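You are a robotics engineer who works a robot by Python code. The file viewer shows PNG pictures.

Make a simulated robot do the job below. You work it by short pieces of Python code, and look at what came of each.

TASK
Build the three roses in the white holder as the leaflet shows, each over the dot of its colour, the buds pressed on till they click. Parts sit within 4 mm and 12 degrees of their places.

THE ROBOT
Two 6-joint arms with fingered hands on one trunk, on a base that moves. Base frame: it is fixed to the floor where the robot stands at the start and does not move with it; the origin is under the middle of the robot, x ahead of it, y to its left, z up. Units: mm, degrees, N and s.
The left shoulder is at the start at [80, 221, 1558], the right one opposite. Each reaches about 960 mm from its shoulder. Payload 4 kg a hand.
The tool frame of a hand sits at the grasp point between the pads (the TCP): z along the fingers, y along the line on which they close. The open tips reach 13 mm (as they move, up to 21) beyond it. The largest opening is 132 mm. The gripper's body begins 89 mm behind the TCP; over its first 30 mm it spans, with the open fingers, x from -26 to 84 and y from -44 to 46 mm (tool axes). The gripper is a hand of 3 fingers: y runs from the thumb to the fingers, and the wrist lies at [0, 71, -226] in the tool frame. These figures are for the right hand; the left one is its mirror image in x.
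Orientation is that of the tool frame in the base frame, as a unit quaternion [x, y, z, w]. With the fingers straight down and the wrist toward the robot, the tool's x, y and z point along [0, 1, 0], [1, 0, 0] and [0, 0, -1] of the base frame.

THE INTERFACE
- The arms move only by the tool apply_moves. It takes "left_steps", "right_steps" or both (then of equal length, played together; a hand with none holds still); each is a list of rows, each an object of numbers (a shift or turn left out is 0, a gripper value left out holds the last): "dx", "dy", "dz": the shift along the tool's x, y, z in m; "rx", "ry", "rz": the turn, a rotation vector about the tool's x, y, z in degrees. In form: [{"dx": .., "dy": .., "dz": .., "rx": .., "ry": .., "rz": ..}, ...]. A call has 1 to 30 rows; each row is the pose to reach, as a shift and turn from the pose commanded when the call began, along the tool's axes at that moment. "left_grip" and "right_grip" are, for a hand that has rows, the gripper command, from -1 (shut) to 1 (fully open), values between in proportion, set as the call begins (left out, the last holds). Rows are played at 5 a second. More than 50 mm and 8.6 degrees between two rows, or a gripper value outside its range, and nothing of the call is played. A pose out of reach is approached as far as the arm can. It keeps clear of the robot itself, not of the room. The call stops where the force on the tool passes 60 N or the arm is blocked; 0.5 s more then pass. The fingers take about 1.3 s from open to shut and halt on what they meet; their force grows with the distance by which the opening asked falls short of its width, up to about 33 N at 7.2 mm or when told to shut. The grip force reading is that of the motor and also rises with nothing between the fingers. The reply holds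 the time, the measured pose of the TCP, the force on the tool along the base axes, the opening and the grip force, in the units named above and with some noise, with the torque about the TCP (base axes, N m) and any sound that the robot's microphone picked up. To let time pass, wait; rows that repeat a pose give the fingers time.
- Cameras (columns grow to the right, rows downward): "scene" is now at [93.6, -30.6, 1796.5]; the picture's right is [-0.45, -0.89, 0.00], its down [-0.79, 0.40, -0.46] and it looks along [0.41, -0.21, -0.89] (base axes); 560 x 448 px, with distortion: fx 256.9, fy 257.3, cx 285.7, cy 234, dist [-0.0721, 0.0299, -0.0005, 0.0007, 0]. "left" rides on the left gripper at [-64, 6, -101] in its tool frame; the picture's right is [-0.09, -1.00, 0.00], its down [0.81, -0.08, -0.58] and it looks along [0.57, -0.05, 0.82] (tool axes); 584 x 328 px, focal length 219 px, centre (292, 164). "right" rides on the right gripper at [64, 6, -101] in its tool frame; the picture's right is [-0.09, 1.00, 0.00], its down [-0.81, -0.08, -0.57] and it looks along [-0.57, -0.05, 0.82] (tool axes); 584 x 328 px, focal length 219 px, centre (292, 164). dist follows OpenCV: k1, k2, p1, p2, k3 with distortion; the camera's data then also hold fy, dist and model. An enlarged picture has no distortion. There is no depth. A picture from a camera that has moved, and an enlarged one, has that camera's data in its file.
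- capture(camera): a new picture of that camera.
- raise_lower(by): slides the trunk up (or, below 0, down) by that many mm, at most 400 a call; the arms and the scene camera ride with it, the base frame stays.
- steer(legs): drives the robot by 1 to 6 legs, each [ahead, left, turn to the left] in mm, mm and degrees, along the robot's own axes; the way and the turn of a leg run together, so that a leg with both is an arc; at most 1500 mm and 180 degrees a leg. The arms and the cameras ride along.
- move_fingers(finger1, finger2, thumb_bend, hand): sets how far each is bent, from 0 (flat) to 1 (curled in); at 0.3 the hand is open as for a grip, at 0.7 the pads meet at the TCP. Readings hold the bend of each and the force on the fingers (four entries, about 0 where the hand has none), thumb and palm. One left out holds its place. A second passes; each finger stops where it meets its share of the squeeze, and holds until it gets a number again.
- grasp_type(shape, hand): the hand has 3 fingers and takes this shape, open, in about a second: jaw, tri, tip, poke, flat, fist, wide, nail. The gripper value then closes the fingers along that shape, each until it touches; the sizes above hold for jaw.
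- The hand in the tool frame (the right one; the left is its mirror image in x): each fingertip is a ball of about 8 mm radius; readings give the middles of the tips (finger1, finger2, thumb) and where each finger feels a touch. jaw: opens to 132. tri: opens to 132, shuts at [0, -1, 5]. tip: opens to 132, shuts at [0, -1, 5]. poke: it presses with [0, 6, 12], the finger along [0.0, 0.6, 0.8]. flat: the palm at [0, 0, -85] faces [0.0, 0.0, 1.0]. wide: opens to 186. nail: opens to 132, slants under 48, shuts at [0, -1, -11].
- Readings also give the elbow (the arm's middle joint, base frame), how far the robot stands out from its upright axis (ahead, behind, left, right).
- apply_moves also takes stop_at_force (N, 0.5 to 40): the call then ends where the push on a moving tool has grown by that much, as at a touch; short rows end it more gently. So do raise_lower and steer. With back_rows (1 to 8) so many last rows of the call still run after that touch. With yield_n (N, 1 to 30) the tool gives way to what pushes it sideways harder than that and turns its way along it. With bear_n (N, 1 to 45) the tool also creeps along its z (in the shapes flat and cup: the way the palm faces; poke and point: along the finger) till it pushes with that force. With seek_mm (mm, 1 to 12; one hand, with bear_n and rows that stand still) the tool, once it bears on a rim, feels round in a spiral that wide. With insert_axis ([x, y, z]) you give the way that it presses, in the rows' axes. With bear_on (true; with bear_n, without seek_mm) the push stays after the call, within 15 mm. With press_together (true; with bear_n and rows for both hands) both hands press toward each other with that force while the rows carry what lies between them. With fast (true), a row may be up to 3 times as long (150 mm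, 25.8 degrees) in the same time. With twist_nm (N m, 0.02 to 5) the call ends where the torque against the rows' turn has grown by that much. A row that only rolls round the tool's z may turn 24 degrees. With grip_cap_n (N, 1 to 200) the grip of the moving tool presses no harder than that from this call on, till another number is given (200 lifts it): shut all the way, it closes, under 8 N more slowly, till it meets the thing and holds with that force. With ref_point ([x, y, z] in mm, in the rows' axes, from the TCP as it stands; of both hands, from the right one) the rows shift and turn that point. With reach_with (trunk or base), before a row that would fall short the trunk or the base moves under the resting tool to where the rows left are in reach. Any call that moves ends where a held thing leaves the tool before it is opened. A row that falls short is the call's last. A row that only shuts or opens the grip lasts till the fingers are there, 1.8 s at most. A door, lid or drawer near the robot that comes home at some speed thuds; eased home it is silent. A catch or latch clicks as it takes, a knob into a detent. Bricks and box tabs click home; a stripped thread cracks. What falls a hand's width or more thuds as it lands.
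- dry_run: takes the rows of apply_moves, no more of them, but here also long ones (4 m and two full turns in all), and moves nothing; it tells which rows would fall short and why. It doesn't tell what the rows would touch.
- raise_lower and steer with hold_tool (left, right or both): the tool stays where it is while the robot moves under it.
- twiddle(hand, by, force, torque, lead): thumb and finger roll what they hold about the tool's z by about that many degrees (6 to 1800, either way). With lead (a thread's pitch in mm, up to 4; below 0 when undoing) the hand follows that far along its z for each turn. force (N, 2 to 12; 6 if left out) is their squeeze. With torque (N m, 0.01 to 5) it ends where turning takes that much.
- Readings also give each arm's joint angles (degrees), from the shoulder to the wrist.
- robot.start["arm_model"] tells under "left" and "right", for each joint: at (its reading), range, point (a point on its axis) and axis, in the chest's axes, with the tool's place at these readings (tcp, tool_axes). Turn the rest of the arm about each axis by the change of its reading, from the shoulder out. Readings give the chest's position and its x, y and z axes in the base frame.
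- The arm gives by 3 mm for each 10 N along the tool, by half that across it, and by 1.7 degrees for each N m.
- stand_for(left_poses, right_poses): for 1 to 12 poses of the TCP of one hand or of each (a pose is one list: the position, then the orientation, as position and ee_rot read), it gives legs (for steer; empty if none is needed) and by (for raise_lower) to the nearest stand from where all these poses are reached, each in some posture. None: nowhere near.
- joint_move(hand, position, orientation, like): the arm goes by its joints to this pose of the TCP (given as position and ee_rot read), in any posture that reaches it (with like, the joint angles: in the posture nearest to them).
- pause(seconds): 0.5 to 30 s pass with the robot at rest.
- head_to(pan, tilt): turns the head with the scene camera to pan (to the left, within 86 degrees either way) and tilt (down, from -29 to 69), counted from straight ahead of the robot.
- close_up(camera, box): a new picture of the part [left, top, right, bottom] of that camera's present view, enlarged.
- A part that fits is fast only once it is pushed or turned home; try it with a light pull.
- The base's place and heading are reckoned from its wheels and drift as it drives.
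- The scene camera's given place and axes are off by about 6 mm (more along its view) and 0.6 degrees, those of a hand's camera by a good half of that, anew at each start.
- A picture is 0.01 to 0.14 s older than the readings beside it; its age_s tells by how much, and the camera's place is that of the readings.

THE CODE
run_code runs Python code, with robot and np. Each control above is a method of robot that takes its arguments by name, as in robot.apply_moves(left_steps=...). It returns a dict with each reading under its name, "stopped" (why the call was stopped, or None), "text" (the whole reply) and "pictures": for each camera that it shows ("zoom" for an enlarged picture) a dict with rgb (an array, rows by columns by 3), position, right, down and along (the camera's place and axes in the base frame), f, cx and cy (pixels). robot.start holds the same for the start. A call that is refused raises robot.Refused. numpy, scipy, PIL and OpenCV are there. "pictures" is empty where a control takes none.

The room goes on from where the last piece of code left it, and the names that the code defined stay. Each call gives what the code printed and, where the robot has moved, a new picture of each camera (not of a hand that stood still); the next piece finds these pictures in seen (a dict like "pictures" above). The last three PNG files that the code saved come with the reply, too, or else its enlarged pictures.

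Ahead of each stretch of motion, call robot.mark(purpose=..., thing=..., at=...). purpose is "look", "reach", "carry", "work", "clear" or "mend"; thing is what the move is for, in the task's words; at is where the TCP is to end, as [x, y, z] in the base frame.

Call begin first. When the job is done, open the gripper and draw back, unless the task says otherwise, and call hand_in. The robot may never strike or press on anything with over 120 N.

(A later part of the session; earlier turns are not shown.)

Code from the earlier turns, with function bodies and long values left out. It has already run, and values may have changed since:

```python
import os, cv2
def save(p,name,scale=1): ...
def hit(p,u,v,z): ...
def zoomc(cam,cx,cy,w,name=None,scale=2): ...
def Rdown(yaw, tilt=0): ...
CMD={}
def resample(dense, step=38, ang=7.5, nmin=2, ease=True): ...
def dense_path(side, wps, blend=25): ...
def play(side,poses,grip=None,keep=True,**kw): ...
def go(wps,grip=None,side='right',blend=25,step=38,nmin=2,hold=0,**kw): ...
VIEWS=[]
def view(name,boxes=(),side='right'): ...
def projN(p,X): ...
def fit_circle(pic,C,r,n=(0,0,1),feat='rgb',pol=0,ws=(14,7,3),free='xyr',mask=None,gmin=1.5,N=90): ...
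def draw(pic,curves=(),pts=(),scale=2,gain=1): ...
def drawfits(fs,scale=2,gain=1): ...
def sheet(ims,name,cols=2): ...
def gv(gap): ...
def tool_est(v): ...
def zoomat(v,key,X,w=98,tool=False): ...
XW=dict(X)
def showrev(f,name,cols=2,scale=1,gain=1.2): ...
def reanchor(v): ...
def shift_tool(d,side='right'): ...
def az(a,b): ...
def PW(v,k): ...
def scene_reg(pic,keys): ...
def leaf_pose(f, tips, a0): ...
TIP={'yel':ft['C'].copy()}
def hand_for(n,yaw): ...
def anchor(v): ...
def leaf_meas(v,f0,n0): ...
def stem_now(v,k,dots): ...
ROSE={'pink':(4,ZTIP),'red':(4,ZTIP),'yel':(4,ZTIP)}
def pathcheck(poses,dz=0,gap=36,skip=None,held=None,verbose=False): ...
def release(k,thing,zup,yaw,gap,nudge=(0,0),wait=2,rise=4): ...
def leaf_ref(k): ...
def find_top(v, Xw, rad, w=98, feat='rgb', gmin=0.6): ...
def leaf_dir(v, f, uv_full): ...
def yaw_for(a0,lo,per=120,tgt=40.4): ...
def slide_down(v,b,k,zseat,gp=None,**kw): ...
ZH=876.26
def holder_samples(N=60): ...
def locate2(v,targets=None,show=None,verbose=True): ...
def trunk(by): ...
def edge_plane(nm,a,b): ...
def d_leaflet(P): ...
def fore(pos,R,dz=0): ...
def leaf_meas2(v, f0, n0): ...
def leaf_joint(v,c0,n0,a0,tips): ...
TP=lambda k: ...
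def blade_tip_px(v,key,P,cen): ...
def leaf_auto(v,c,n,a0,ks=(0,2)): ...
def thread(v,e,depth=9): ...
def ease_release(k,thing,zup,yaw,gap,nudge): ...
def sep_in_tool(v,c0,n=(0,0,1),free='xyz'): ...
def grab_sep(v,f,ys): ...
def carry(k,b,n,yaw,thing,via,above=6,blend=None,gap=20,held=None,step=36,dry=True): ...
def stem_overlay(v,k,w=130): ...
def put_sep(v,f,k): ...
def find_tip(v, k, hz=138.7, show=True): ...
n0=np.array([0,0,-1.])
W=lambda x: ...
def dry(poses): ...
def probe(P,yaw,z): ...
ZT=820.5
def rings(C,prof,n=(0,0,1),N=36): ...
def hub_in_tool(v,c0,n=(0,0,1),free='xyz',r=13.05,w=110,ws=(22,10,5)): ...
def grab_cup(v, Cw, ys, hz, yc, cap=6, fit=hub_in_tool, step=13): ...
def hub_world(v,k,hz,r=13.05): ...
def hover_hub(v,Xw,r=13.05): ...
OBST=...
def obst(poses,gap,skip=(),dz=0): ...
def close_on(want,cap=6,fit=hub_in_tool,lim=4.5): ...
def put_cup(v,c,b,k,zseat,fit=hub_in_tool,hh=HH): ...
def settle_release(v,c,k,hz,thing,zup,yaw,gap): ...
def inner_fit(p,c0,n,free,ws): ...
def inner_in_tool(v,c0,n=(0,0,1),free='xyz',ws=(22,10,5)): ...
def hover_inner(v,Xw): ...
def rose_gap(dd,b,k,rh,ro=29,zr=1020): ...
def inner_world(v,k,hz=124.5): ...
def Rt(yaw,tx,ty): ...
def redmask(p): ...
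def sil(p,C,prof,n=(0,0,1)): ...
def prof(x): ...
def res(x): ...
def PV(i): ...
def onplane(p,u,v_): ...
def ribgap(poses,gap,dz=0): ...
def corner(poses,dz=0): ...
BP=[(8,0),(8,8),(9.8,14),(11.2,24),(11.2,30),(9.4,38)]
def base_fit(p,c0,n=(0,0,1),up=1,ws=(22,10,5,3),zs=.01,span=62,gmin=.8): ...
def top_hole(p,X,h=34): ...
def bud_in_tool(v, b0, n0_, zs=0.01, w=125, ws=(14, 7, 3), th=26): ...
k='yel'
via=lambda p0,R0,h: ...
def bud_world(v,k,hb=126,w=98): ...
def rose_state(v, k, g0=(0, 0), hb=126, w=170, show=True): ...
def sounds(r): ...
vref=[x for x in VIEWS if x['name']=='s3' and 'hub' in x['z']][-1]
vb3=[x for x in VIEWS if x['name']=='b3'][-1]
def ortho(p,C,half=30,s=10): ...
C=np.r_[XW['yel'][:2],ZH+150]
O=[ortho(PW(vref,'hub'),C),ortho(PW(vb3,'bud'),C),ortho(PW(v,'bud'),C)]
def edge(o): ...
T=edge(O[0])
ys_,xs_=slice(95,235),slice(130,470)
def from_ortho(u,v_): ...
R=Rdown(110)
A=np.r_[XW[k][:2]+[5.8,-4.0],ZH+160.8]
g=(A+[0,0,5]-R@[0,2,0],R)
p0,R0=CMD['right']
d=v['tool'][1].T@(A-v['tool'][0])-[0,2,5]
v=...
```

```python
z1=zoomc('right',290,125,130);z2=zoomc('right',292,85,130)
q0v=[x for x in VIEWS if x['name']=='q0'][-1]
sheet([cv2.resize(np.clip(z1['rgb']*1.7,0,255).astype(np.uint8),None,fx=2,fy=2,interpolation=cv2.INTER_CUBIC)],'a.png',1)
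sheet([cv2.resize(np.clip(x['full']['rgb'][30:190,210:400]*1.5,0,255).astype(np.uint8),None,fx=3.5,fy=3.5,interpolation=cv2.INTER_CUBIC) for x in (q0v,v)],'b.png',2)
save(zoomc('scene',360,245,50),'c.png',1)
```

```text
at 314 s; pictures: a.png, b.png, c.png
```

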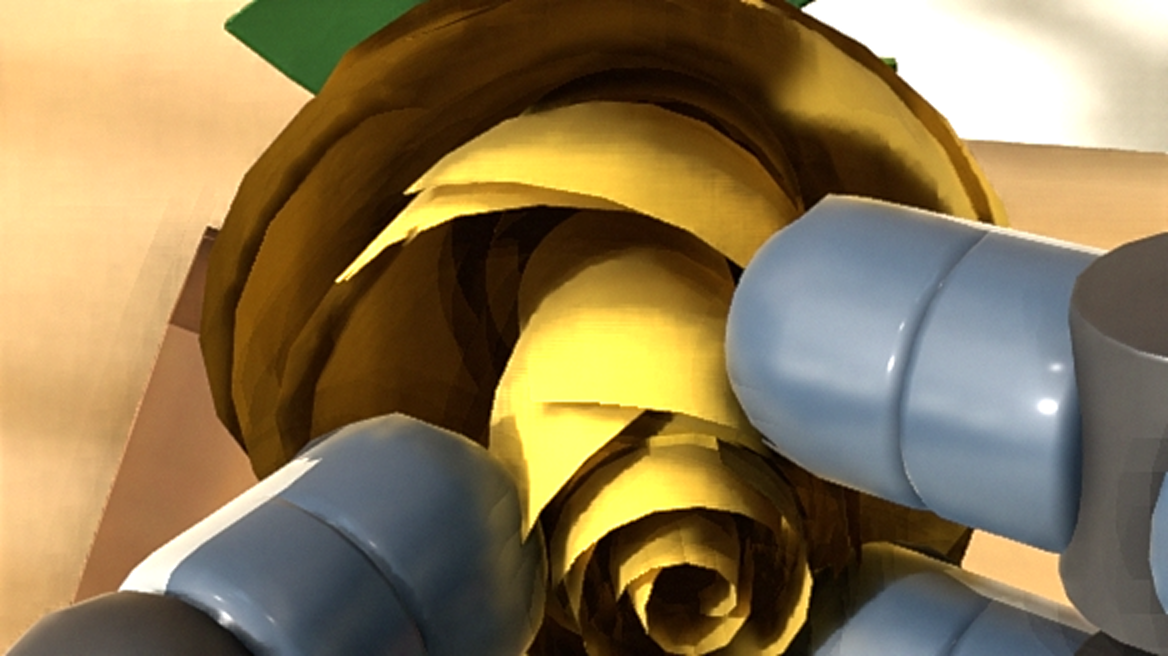

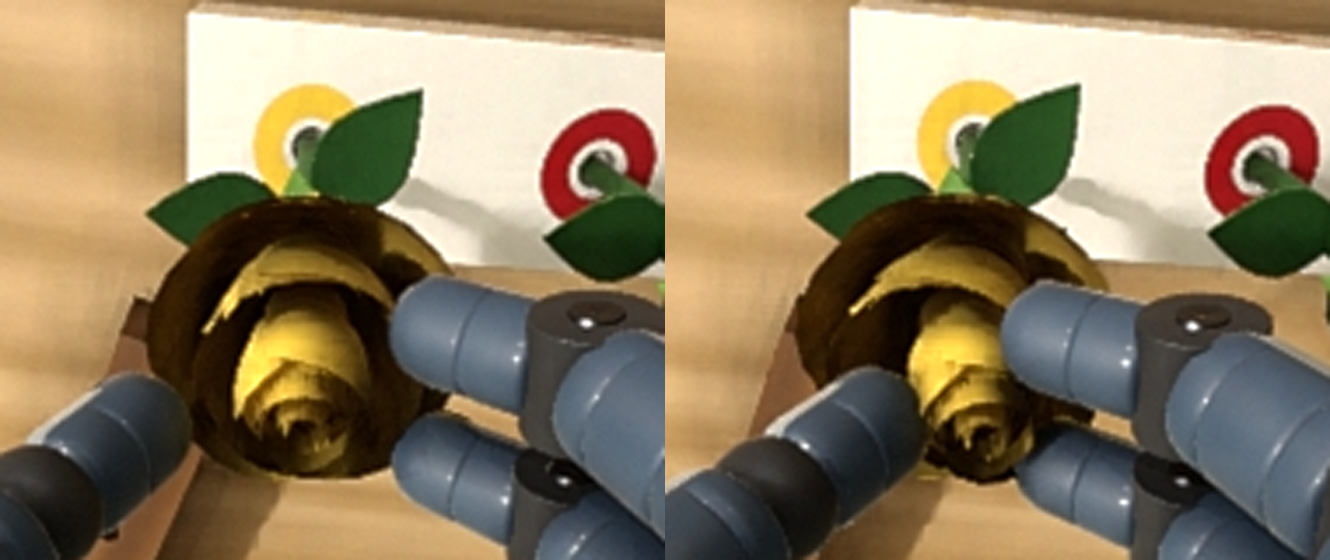

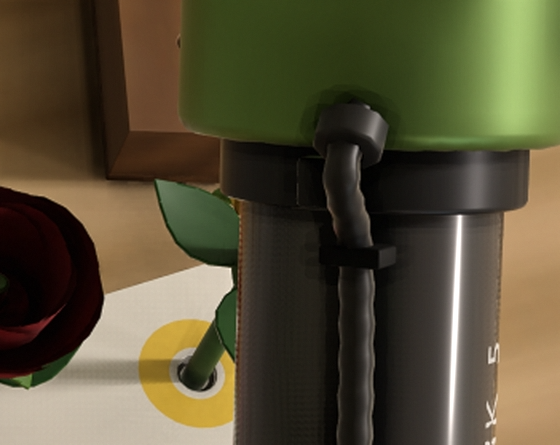

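```python
anchor(v);p0,R0=CMD['right'];R=Rdown(110)
robot.mark(purpose='mend',thing='yellow bud',at=list(p0+[0,0,19]))
r=play('right',[(p0+[0,0,1.5],R),(p0+[0,0,5],R),(p0+[0,0,12],R),(p0+[0,0,19],R)],grip=gv(27),grip_cap_n=6);print(sounds(r),r['right_finger forces'])
v=view('m0');locate2(v)
ax,ht,I=rose_state(v,k,(5,-3),hb=126);sheet(I,'a.png')
```

```text
t 315.3 stopped None pos [528.4, -369.7, 1062.1] yaw 109.6 tilt 0.11 F [0.4, -0.1, 0.7] gap 27.2 gf 0.0 q [28.0, -14.5, 0.0, 139.4, -35.4, -101.0, -132.4] chest [112.9, -83.9, 1495.5]
   meas-cmd [ 2.8  -1.52  0.01] [-0.02  0.11 -0.42]
[] [0.0, 0.0, 0.0, 0.0, 0.0, 0.0]
locate: corr [-0.05 -1.08  0.09] sd [0.04 0.04 0.1 ] inl 361 / 495 tool-cmd [ 1.22 -1.96 -0.54]
yel lean at rim [ 5.73 -4.09] 29 top h 167.8 miss px 7.2
at 315 s; pictures: scene, right, a.png
```

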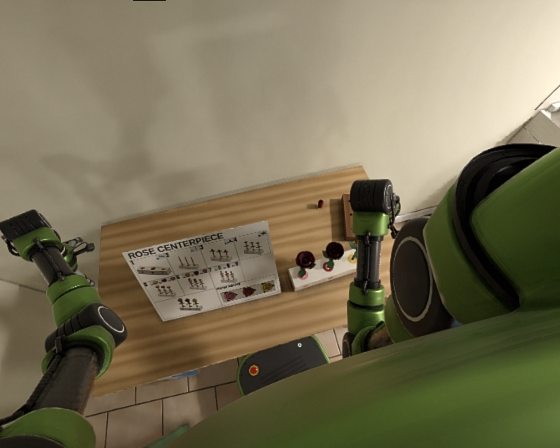

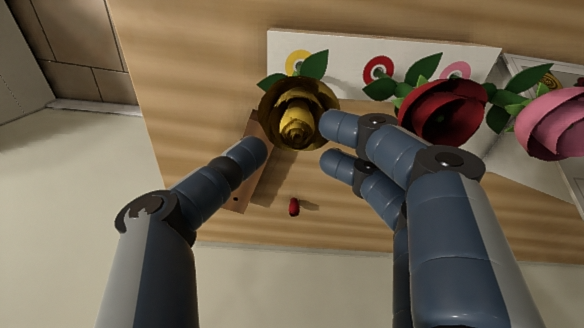

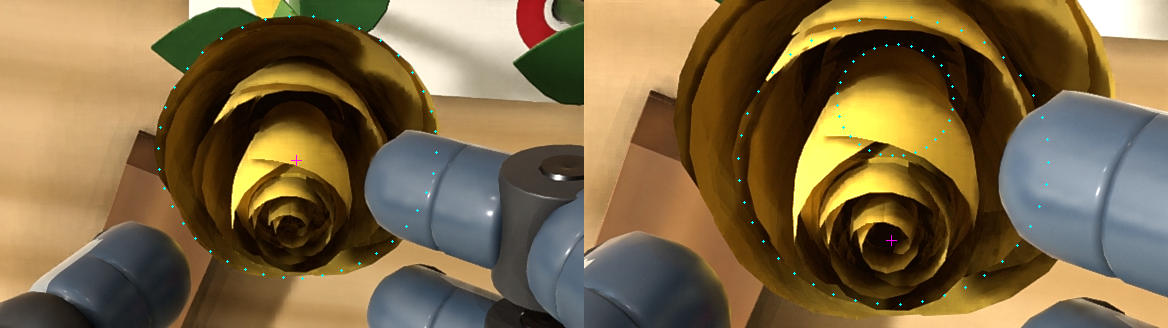

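```python
def bud_top(v,ax,ht,h=165.3):
    q=PW(v,'bud');return hit(q,*top_hole(q,ax(ht),30),ZH+h)
top=bud_top(v,ax,ht);print(top-XW[k])
anchor(v);p0,R0=CMD['right'];g=(top+[0,0,7.3+5+4]-R@[0,1.3,0],R)
robot.mark(purpose='mend',thing='yellow bud',at=list(g[0]-[0,0,6]))
r=play('right',[(p0+(g[0]-p0)*[.7,.7,.2],R),(p0+(g[0]-p0)*[.85,.85,1],R)],grip=gv(1.5),grip_cap_n=200);print(r['right_fingertips'],r['right_finger forces'])
v=view('p0');locate2(v);print('bud top in tool',v['tool'][1].T@(top-v['tool'][0]))
zoomat(v,'c',[0,0,15],170,True);sheet([v['z']['c']['rgb']],'a.png',1)
```

```text
[  8.15  -5.17 165.31]
t 316.2 stopped None pos [528.9, -368.5, 1058.6] yaw 110.0 tilt 0.00 F [-0.4, -0.1, 0.6] gap 4.0 gf 0.1 q [27.9, -14.7, 0.0, 138.8, -35.1, -100.2, -132.3] chest [112.8, -83.8, 1495.5]
   meas-cmd [0.92 1.29 0.74] [0.   0.   0.04]
[[12.2, 11.3, 5.4], [-11.4, 10.6, 5.0], [0.6, -11.3, 4.4]] [0.0, 0.1, 0.1, 0.0, 0.0, 0.0]
locate: corr [-1.35 -0.89  0.15] sd [0.03 0.03 0.08] inl 407 / 479 tool-cmd [-0.73 -0.22  0.03]
bud top in tool [-0.99  1.24 16.33]
at 316 s; pictures: scene, right, a.png
```

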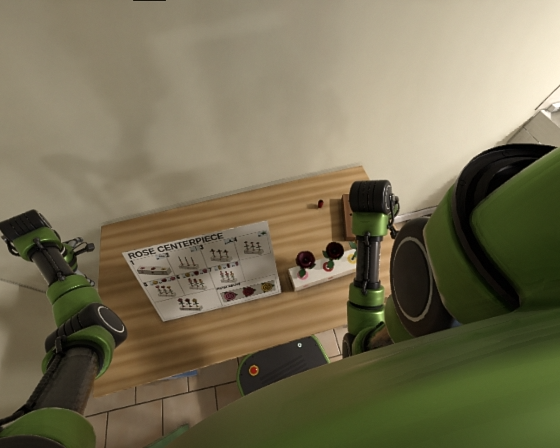

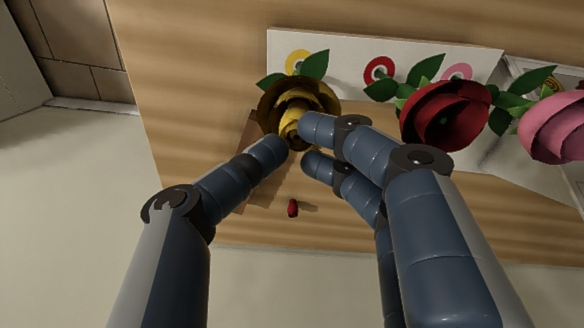

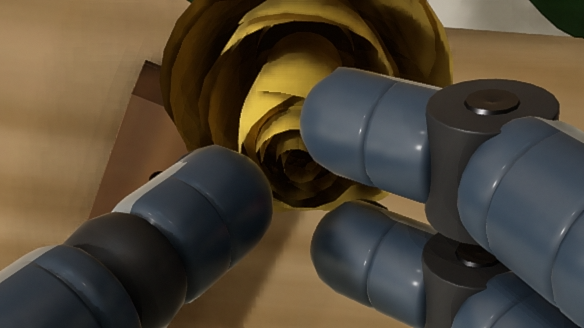

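```python
p0,R0=CMD['right'];d=np.r_[(XW[k]-W([0,1.5,12]))[:2],0];print(d)
r=play('right',[(p0+d*s_*.9,R0) for s_ in (0,0,0,0,.25,.55,.85,1,1)],bear_n=4,keep=False)
print(sounds(r),r['right_finger forces'],r.get('right_touch'),r['right_fingertips'])
v=view('p1');locate2(v);print('press point-dot',W([0,1.5,0])-XW[k])
zoomat(v,'rose',XW[k]+[0,0,143],170);p=PW(v,'rose')
sheet([draw(p,rings(XW[k],[(27.6,141.5),(19,151)]),[],2,1.4)],'a.png',1)
```

```text
[-7.14  5.27  0.  ]
t 318.4 stopped None pos [523.2, -364.5, 1051.6] yaw 109.9 tilt 0.00 F [0.2, -0.2, 2.9] gap 0.2 gf 33.6 q [27.0, -16.4, 0.0, 138.9, -35.4, -99.3, -130.7] chest [112.5, -83.6, 1495.5]
['heard: snap'] [0.0, 0.0, 0.0, 0.0, 0.0, 0.1] None [[12.7, -0.3, 2.2], [-13.1, -2.0, 2.4], [0.0, 2.9, -1.3]]
locate: corr [-1.78 -0.96  0.38] sd [0.03 0.04 0.08] inl 398 / 495 tool-cmd [-1.68 -0.96  0.02]
press point-dot [  1.41  -0.71 175.37]
at 318 s; pictures: scene, right, a.png
```

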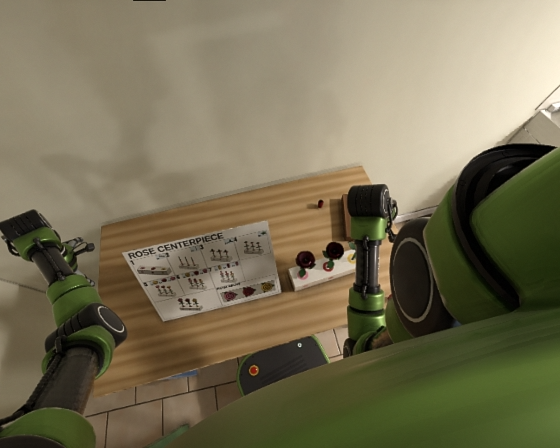

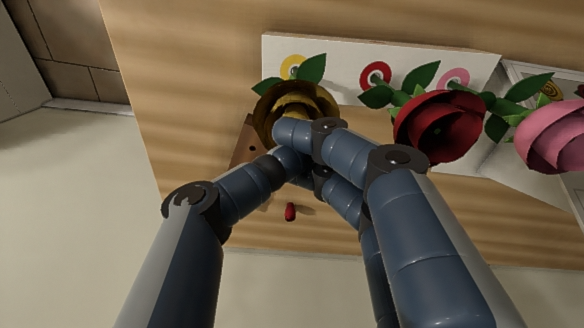

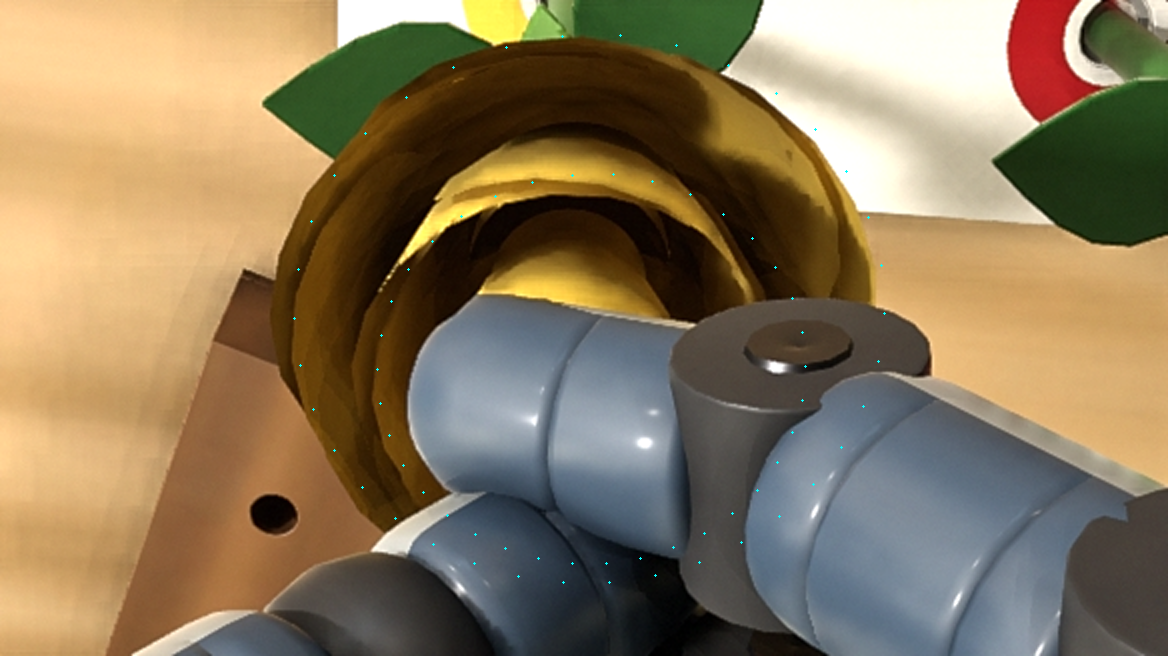

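```python
p0,R0=CMD['right'];d=np.array([-1.7,.9,0])
r=play('right',[(p0+d*s_,R0) for s_ in (.6,1,1)],bear_n=10,keep=False);print(sounds(r))
v=view('p1');locate2(v);print('tcp-dot',v['tool'][0]-XW[k])
anchor(v);p0,R0=CMD['right'];sag=max(0,r['right_force'][2])*.3
robot.mark(purpose='clear',thing='yellow bud',at=list(p0+[0,0,16]))
r=play('right',[(p0+[0,0,z],R0) for z in (sag,sag+3,sag+9,sag+16)]);print(sounds(r))
v=view('p2');locate2(v);print('tcp-dot',v['tool'][0]-XW[k])
zoomat(v,'rose',XW[k]+[0,0,143],170);p=PW(v,'rose')
sheet([draw(p,rings(XW[k],[(27.6,141.5),(19,151)]),[],2,1.4)],'a.png',1)
```

```text
t 319.4 stopped None pos [520.4, -362.4, 1050.9] yaw 110.0 tilt 0.34 F [0.0, -0.7, 10.6] gap 0.2 gf 32.8 q [26.7, -16.9, 0.0, 139.1, -35.5, -99.1, -130.3] chest [112.2, -84.9, 1495.7]
[]
locate: corr [-0.88 -0.28  0.59] sd [0.03 0.03 0.08] inl 398 / 503 tool-cmd [-1.18 -0.96  0.25]
tcp-dot [ -0.37  -0.02 174.9 ]
t 320.7 stopped None pos [521.5, -362.0, 1066.0] yaw 110.0 tilt 0.26 F [-0.3, 0.2, -0.2] gap 0.2 gf 32.7 q [26.8, -15.4, 0.0, 140.9, -35.8, -101.9, -132.5] chest [113.4, -84.2, 1496.5]
   meas-cmd [ 2.28  1.36 -4.33] [0.1  0.13 0.01]
[]
locate: corr [-1.02 -0.57 -0.96] sd [0.03 0.04 0.09] inl 377 / 469 tool-cmd [ 0.43 -0.38 -3.64]
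tcp-dot [  0.06  -0.41 190.44]
at 321 s; pictures: scene, right, a.png
```

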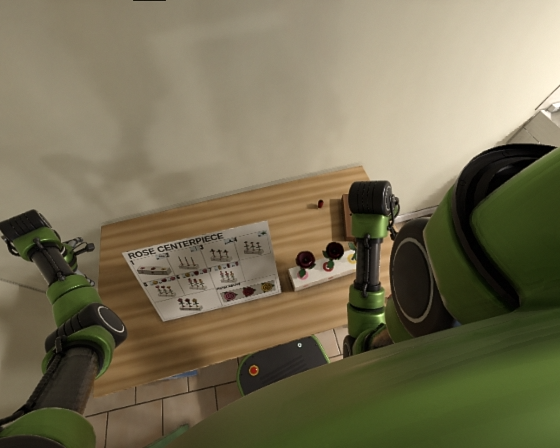

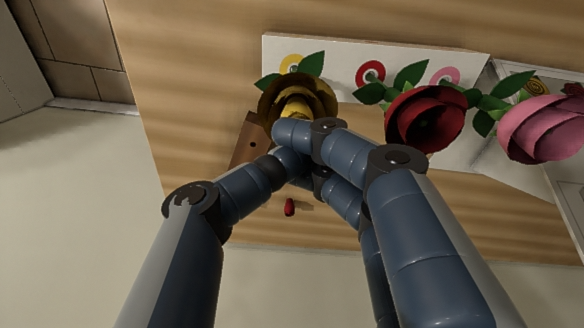

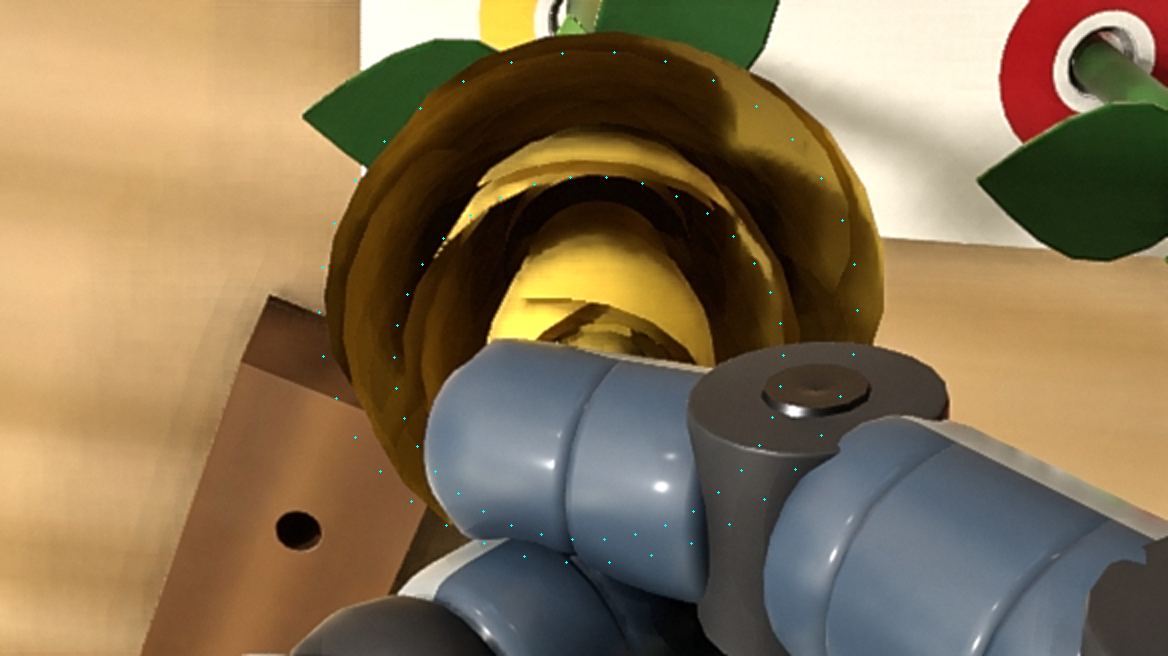

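```python
def lean_of(v,k,g0=(0,0),w=170,mask=None):
    C=np.r_[XW[k][:2]+g0,ZH];zoomat(v,'rose',C+[0,0,143],w);p=PW(v,'rose')
    im=cv2.GaussianBlur(p['rgb'],(0,0),1.5).astype(float);fing=cv2.dilate((im[...,2]>=im[...,0]-4).astype(np.uint8),np.ones((15,15),np.uint8))
    mk=lambda E:fing[np.clip(E[:,1].astype(int),0,327),np.clip(E[:,0].astype(int),0,583)]==0
    fo=fit_circle(p,C+[0,0,141.5],27.9,free='xy',ws=(16,9,6),gmin=2.,feat='rgb',N=120,mask=mk)
    print(k,'lean at rim',(fo['C']-XW[k])[:2],fo['inl']);return fo
v=view('p3');locate2(v);fo=lean_of(v,k,(-1,1));sheet([drawfits([fo],2,1.4)],'a.png',1)
```

```text
locate: corr [-1.02 -0.57 -0.97] sd [0.03 0.04 0.09] inl 385 / 472 tool-cmd [ 0.43 -0.39 -3.65]
yel lean at rim [-1.79  1.38] 37
at 321 s; pictures: a.png
```

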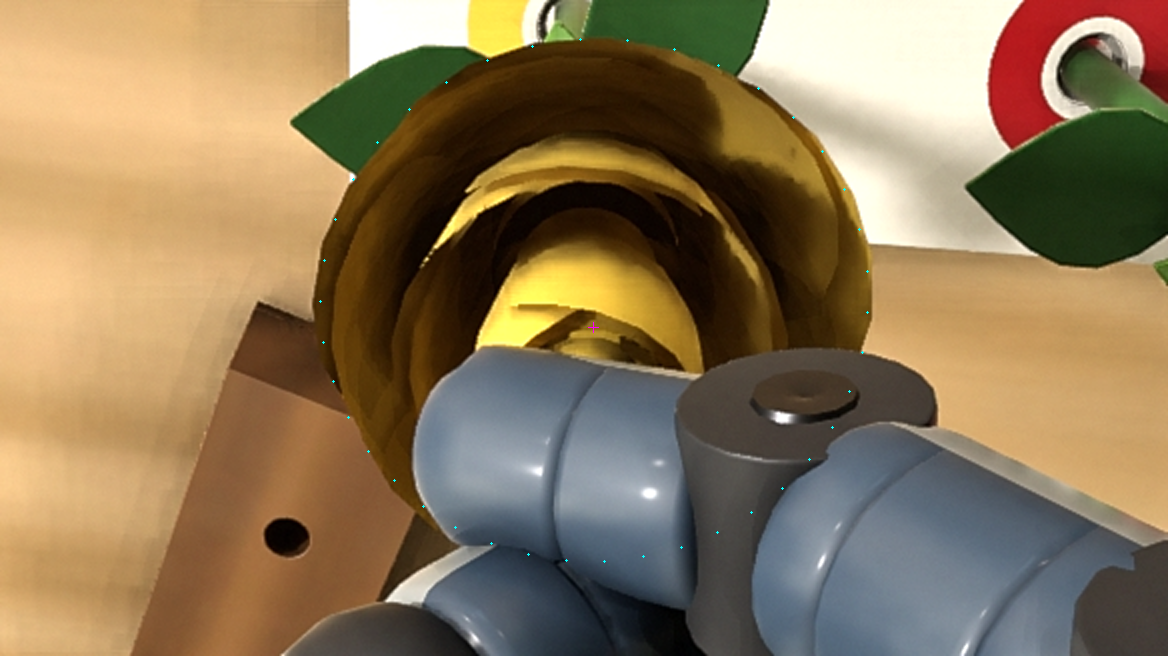

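```python
anchor(v);ROSE['yel']=(26,1042.)
RBD=np.r_[789.5,-302,ZT];ys=130;GP=np.array([0,1.8,5]);HG=30.
R=Rdown(ys);hv=(RBD+[0,0,HG+29]-R@GP,R)
ps=resample(dense_path('right',[(np.r_[620,-350,1069],116),(np.r_[782,-305,940],ys),hv],blend=[55,35]),step=40)
print(len(ps),pathcheck(ps,gap=40),dry(ps));assert dry(ps).startswith('every')
robot.mark(purpose='reach',thing='red bud',at=[790,-303,ZT+35])
r=play('right',ps,grip=gv(40),grip_cap_n=6);print(sounds(r))
def hover_bud(v,X):
    v['tool']=tool_est(v);zoomat(v,'c',X+[0,0,20],110);p=PW(v,'c')
    ut=top_hole(p,X+[0,0,38],34);T=hit(p,*ut,X[2]+38)-[0,0,38]
    fb=base_fit(p,T,ws=(12,6,3));print('top gives',T,'base',fb['c'],fb['inl'],fb['N'])
    im=showrev(fb,None,gain=2)[0];cv2.drawMarker(im,(int(ut[0]),int(ut[1])),(255,0,255),cv2.MARKER_CROSS,9,1)
    return fb['c'],T,im
v=view('rbudh');Cb,T,im=hover_bud(v,RBD)
sheet([im,draw(PW(v,'c'),rings(Cb,[BP[0],BP[3],BP[5]],N=24),[Cb+[0,0,38]],1,2)],'a.png')
```

```text
11 {'j': 9, 'leaflet': 135, 'wall': 114, 'rose': 11} every row is in reach
t 323.3 stopped None pos [792.4, -300.4, 883.5] yaw 130.0 tilt 0.57 F [0.1, -0.3, -1.0] gap 40.5 gf 0.1 q [17.5, 16.4, 0.0, 74.1, -32.9, -67.1, -121.0] chest [113.6, -85.2, 1496.1]
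   meas-cmd [ 1.74  2.98 -1.  ] [ 0.54  0.2  -0.01]
[]
top gives [ 789.24 -303.5   820.5 ] base [ 789.15 -303.6   820.5 ] 40 40
at 323 s; pictures: scene, right, a.png
```

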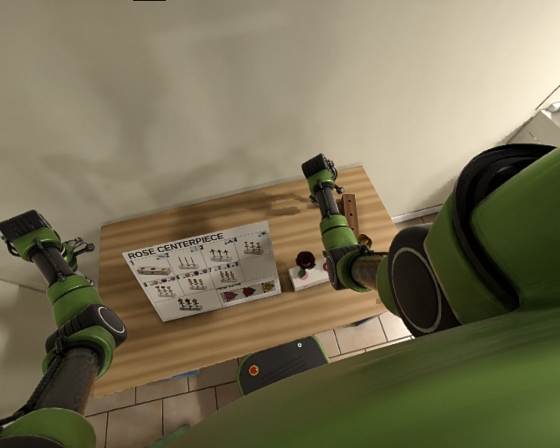

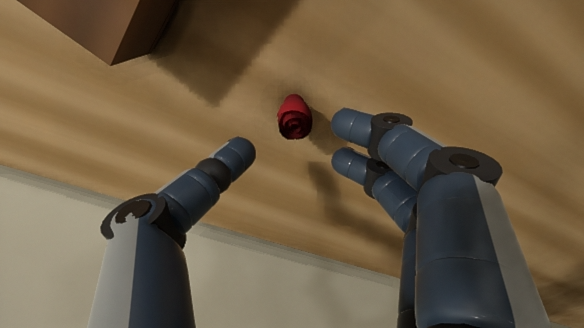

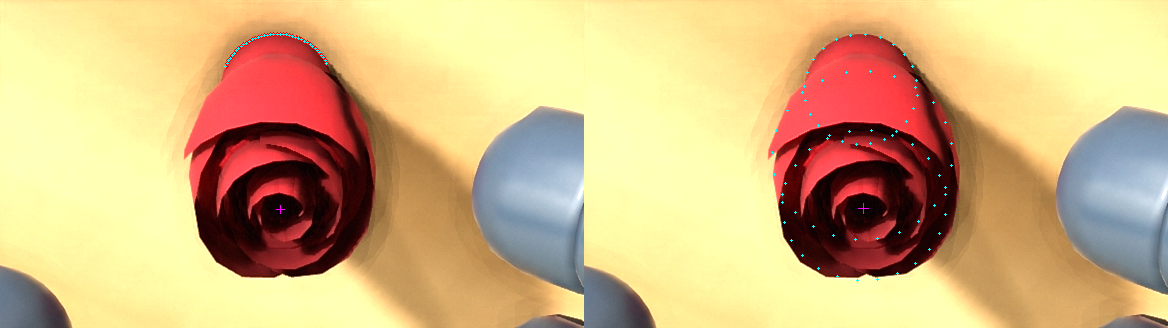

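```python
anchor(v);g=(Cb+[0,0,HG+.5]-R@GP,R)
print(pathcheck([tuple(CMD['right']),g],gap=40,verbose=True))
assert pathcheck([g],gap=40)['rose']>15
def grab_bud(Cb,g):
    r=go([g],step=11)
    v=view('e1');tl=tool_est(v);nt=tl[1].T@[0,0,1];b0=tl[1].T@(Cb-tl[0])
    bb,nn,im,inl=bud_in_tool(v,b0,nt);d=bb+nt*HG-GP;print('d',d);I=[im]
    if inl>22 and np.linalg.norm(d)<4.5:
        r=play('right',[shift_tool(d*.75)]*7,grip=-1,grip_cap_n=6.5)
        print(r['right_finger forces'],r.get('right_touch'),r['right_fingertips'])
        v=view('e2');tl=tool_est(v);nt=tl[1].T@[0,0,1];b0=bb-d*.85;zr=(tl[1].T@(Cb-tl[0]))[2];print('z',b0[2],zr);b0[2]=(b0[2]+zr)/2
        bb,nn,im,inl=bud_in_tool(v,b0,nt);print('axis at z=4.5',bb+nn*(4.5-bb[2])/nn[2]);I.append(im)
    sheet(I,'a.png');return v,bb,nn
v,b,n=grab_bud(Cb,g)
```

```text
[ 792. -302.  883.] 130 [  17.   17.    0.   73.  -33.  -66. -120.] 49 135 112 27
[ 790. -305.  856.] 130 [  18.   17.    0.   67.  -35.  -62. -118.] 53 136 114 19
{'j': 49, 'leaflet': 135, 'wall': 112, 'rose': 19}
t 324.4 stopped None pos [790.6, -303.1, 856.7] yaw 129.9 tilt 0.16 F [0.4, 1.3, 0.8] gap 40.5 gf 0.1 q [17.6, 16.9, 0.0, 68.8, -34.5, -63.1, -118.2] chest [113.6, -85.1, 1496.1]
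   meas-cmd [0.29 1.88 0.7 ] [ 0.07  0.15 -0.12]
bud bottom [-0.57  2.09 35.76] up(deg) [-0.22 -0.27] inl 40 40
d [-0.54  0.32  0.76]
t 326.7 stopped None pos [790.1, -305.2, 856.3] yaw 130.0 tilt 0.16 F [-0.4, 1.6, 1.0] gap 14.5 gf 6.7 q [17.7, 16.9, 0.0, 68.6, -34.6, -62.9, -118.2] chest [113.6, -85.2, 1496.1]
   meas-cmd [-0.36 -0.67  0.87] [ 0.07  0.15 -0.01]
[2.1, 3.2, 0.1, 0.0, 5.3, 0.0] [[7.7, 10.8, 5.6], [-7.5, 10.1, 5.0], [-0.1, -7.2, 4.8]] [[12.4, 14.1, 5.4], [-12.3, 14.6, 5.2], [0.7, -15.0, 3.3]]
z 35.11342286094672 35.11564002419662
bud bottom [-0.91  1.46 35.11] up(deg) [-0.92 -1.  ] inl 37 37
axis at z=4.5 [-1.4   0.93  4.5 ]
at 327 s; pictures: scene, right, a.png
```

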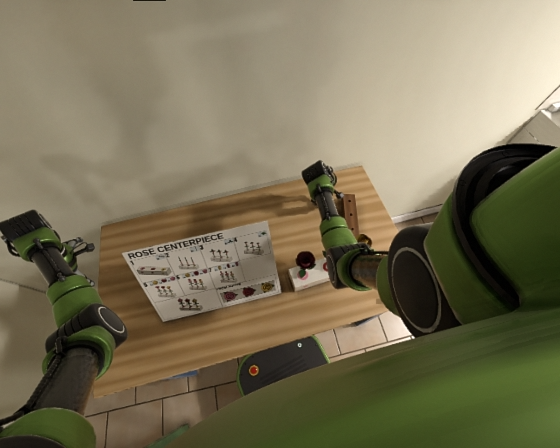

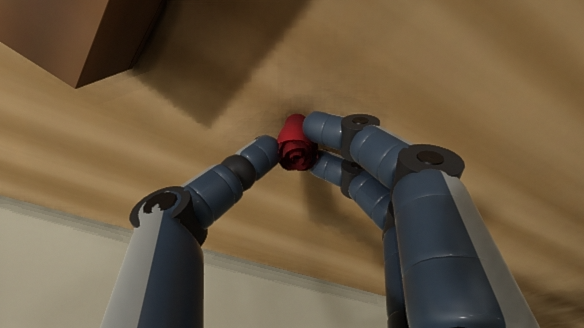

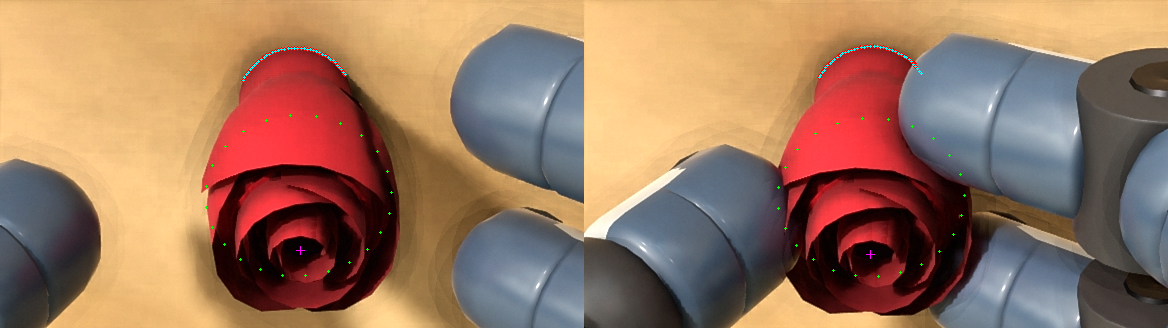

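```python
k='red';reanchor(v);OBST.pop('rbud',None)
robot.mark(purpose='carry',thing='red bud',at=list(TIP[k]+[0,0,42]))
r=trunk(66)
yaw=136;n=(n+n0)/2;n/=np.linalg.norm(n)
via=lambda p0,R0,h:[(p0+[-30,5,50],R0),(np.r_[600,-272,1076],yaw),(h[0]+[0,0,17],h[1])];bl=[35,45,10]
Rn=hand_for(n,yaw);h=(TIP[k]+[0,0,7]-Rn@b,Rn)
print(rose_gap(dense_path('right',via(*CMD['right'],h)+[h],blend=bl),b,k,8,20,1029))
r=carry(k,b,n,yaw,'red bud',via,above=7,blend=bl,held=[(0,0,10,12),(0,1,27,9)],gap=14,step=38)
v=view('rbudc');locate2(v)
b,n2,im,inl=bud_in_tool(v,b,n,ws=(6,3))
e=W(b)-TIP[k];print('e',e,'axis in world',(v['tool'][1]@n2)[:2]*57.3)
zoomat(v,'st',TIP[k]+[0,0,0],150);p=PW(v,'st');C=np.r_[TIP[k][:2],ZH]
sheet([im,draw(p,rings(C,[(28,142.5),(19,151),(3,138.7),(3.6,124.7)]),[],1,2)],'a.png')
```

```text
t 328.2 stopped None pos [790.3, -303.5, 921.0] yaw 130.0 tilt 0.16 F [0.4, -0.2, 0.6] gap 14.2 gf 6.7 q [17.6, 16.9, 0.0, 68.5, -34.6, -62.8, -118.0] chest [115.1, -84.9, 1561.6]
   meas-cmd [ 0.05  1.36 -0.61] left [589.5, 539.0, 1038.8] [-814.0, 26.0]
9.7
11 {'j': 9, 'leaflet': 140, 'wall': 124, 'rose': 37}
t 331.0 stopped None pos [504.2, -272.6, 1056.7] yaw 136.0 tilt 0.70 F [0.8, 0.1, 0.2] gap 14.1 gf 6.6 q [6.9, -28.2, 0.0, 136.1, -32.6, -83.5, -126.4] chest [114.3, -84.6, 1562.8]
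   meas-cmd [ 0.81 -0.33 -0.38] [0.18 0.   0.01]
[2.1, 4.3, 0.0, 0.1, 5.6, 0.1] [[5.9, 9.8, 6.4], [-7.9, 9.5, 5.1], [-1.5, -7.7, 4.7]] [[11.4, 12.7, 4.7], [-12.1, 14.0, 5.1], [0.7, -15.0, 3.3]]
locate: corr [-0.93 -0.08  0.68] sd [0.03 0.04 0.11] inl 356 / 422 tool-cmd [-0.52 -0.46 -0.24]
bud bottom [-1.47  1.73 35.11] up(deg) [-0.22 -2.12] inl 34 34
e [-0.32  0.17  6.77] axis in world [ 0.99 -1.37]
at 331 s; pictures: scene, right, left, a.png
```

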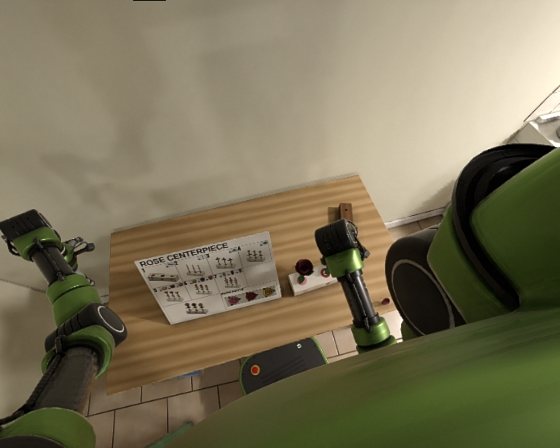

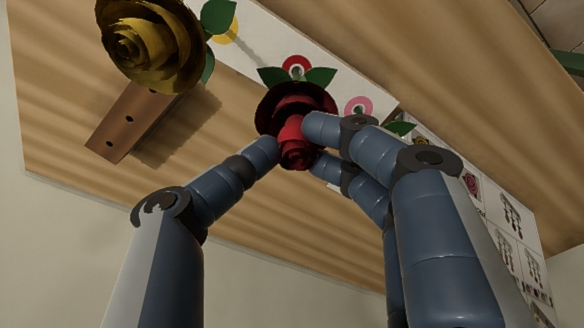

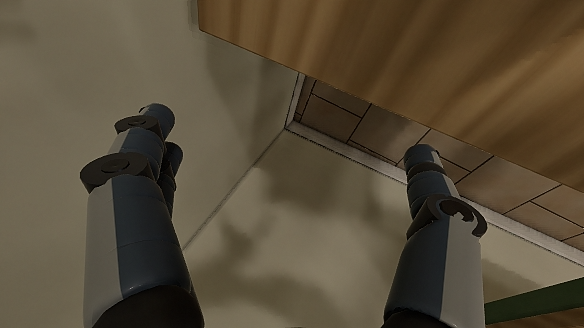

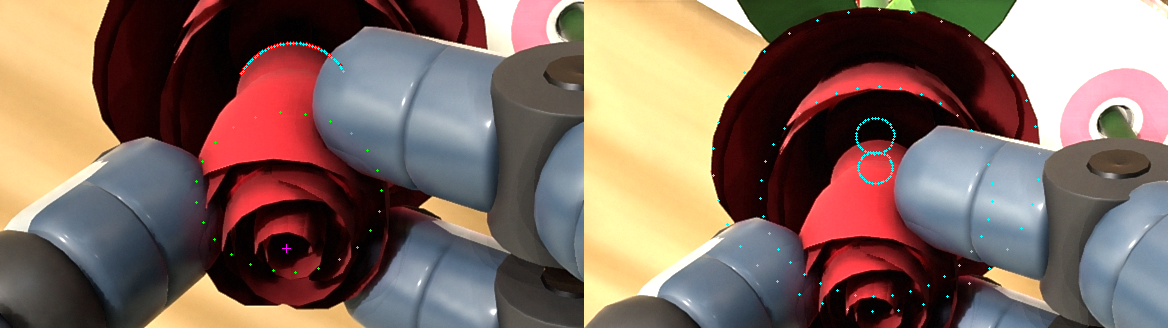

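```python
anchor(v)
r=thread(v,e*[.8,.8,1],6.8);print(r['right_finger forces'],r.get('right_touch'),sounds(r))
v=view('s1');locate2(v)
b2,n2,im,inl=bud_in_tool(v,b,n,ws=(6,3))
print('base-tip',W(b2)-TIP[k],'base-dot',W(b2)-XW[k])
zoomat(v,'y',XW['yel']+[0,0,148],170);p=PW(v,'y');C=np.r_[XW['yel'][:2]+[-1.3,1.8],ZH]
sheet([im,draw(p,rings(C,[(28,142.5),(19,151),(9.4,162.7)]),[C+[0,0,162.7]],1,1.4)],'a.png')
```

```text
t 332.8 stopped None pos [504.7, -272.1, 1042.9] yaw 136.0 tilt 0.70 F [-0.5, -0.3, 0.1] gap 14.1 gf 6.3 q [6.8, -28.6, 0.0, 134.1, -32.8, -81.5, -125.1] chest [113.0, -85.3, 1561.1]
   meas-cmd [ 1.58  0.77 -0.37] [ 0.11  0.01 -0.01]
[2.3, 4.4, 0.0, 0.0, 5.7, 0.1] [[5.9, 10.0, 6.0], [-7.9, 9.1, 4.8], [-1.6, -8.2, 4.8]] []
locate: corr [-1.7  -0.13  0.62] sd [0.03 0.03 0.09] inl 342 / 409 tool-cmd [-0.6   0.33  0.19]
bud bottom [-1.74  1.77 35.11] up(deg) [ 0.27 -2.2 ] inl 32 33
base-tip [-0.51  0.62 -6.6 ] base-dot [  0.34   0.04 132.1 ]
at 333 s; pictures: scene, right, a.png
```

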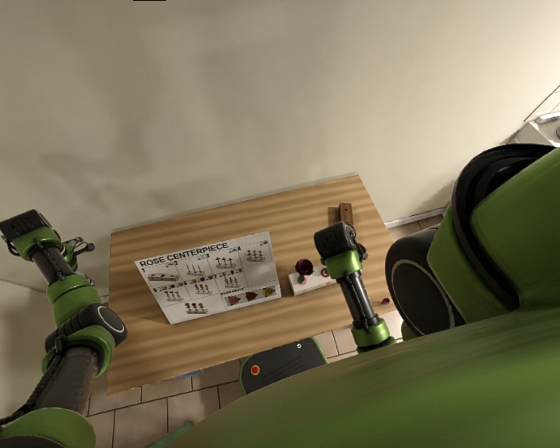

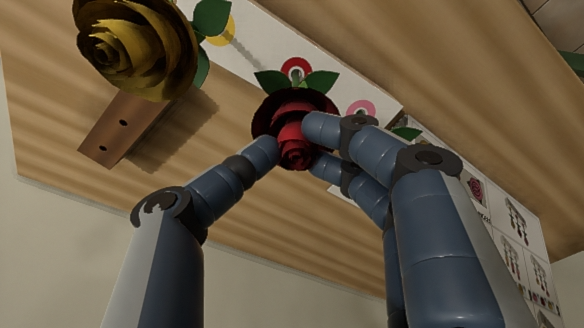

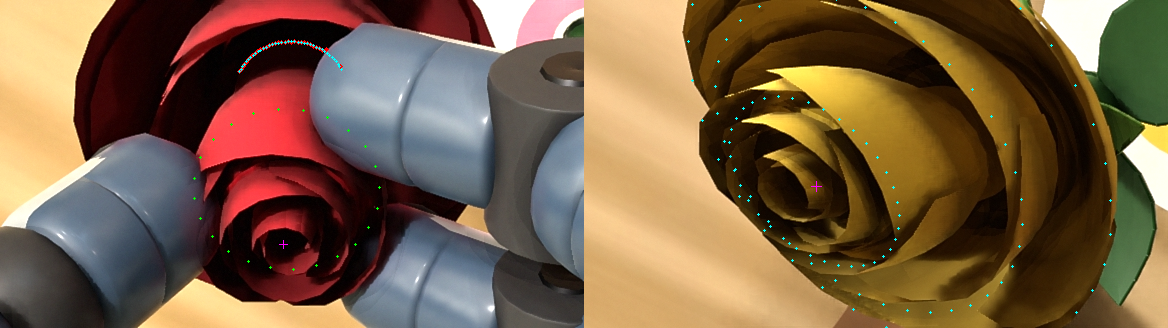

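```python
anchor(v);p0,R0=CMD['right']
robot.mark(purpose='clear',thing='red bud',at=list(XW[k]+[0,0,187]))
r=play('right',[(p0,R0)]*2,grip=-1,grip_cap_n=1);print(sounds(r))
r=release(k,'red bud',1063,yaw,24,nudge=(0,0),wait=1);print(sounds(r))
v=view('b3');locate2(v)
ax,ht,I=rose_state(v,k,(0,0));top=bud_top(v,ax,ht);print(top-XW[k]);sheet(I,'a.png')
```

```text
t 333.8 stopped None pos [504.8, -272.1, 1042.9] yaw 136.0 tilt 0.70 F [0.0, -0.4, -0.1] gap 12.3 gf 0.8 q [6.8, -28.6, 0.0, 134.1, -32.8, -81.5, -125.0] chest [113.1, -85.2, 1561.1]
   meas-cmd [ 2.29  0.44 -0.56] [0.05 0.02 0.01]
[]
{'j': 10, 'leaflet': 162, 'wall': 393, 'rose': 27}
t 335.9 stopped None pos [503.1, -267.5, 1062.4] yaw 136.0 tilt 0.51 F [-0.1, 0.5, -0.4] gap 23.8 gf 0.1 q [6.0, -27.6, 0.0, 136.7, -32.8, -85.4, -126.6] chest [113.2, -85.2, 1561.1]
   meas-cmd [ 0.57  2.52 -0.6 ] [ 0.39 -0.33  0.01]
[]
locate: corr [-0.73 -0.39 -0.25] sd [0.03 0.03 0.11] inl 357 / 429 tool-cmd [-0.2   0.89 -1.12]
red lean at rim [ 0.28 -0.2 ] 38 top h 168.6 miss px 1.2
[  1.58   1.02 165.3 ]
at 336 s; pictures: scene, right, a.png
```

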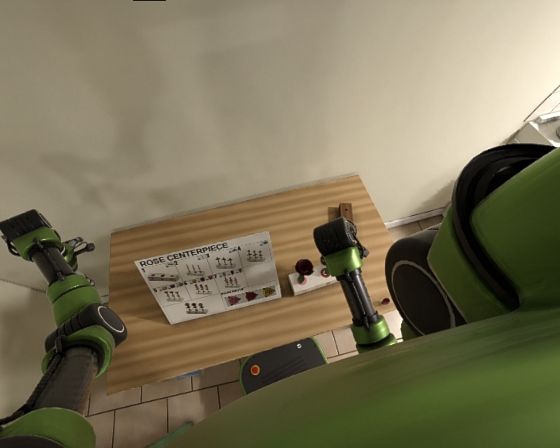

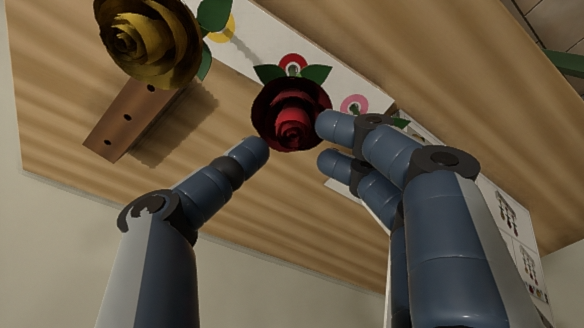

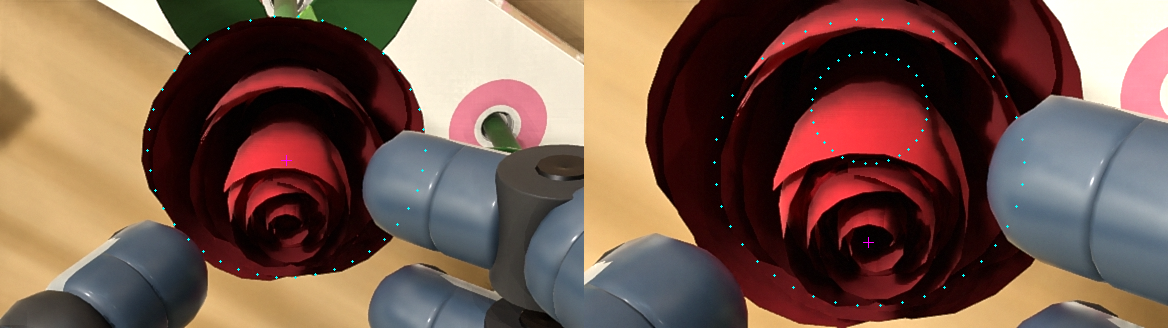

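```python
robot.mark(purpose='work',thing='red bud',at=list(XW[k]+[0,0,175]))
r=play('right',[tuple(CMD['right'])]*9,grip=-1,grip_cap_n=200,bear_n=12,keep=False)
print(sounds(r),r['right_fingertips'],r['right_torque'])
v=view('p1');locate2(v);print('tcp-dot',v['tool'][0]-XW[k]);fo=lean_of(v,k)
sheet([drawfits([fo],2,2)],'a.png',1)
```

```text
t 338.7 stopped None pos [504.6, -267.1, 1048.7] yaw 136.0 tilt 0.57 F [-1.2, -0.4, 10.2] gap 0.0 gf 33.1 q [6.0, -28.0, 0.0, 134.6, -33.1, -83.0, -125.1] chest [112.3, -84.8, 1561.0]
['heard: snap'] [[11.9, -4.9, -1.1], [-11.5, -6.1, -0.7], [0.1, 4.3, -1.8]] [-0.07, -0.07, -0.03]
locate: corr [-1.97 -2.05  0.36] sd [0.03 0.03 0.09] inl 413 / 456 tool-cmd [-1.83 -2.52 -0.22]
tcp-dot [  0.24   0.41 172.22]
red lean at rim [ 2.15 -2.17] 9
at 339 s; pictures: scene, right, a.png
```

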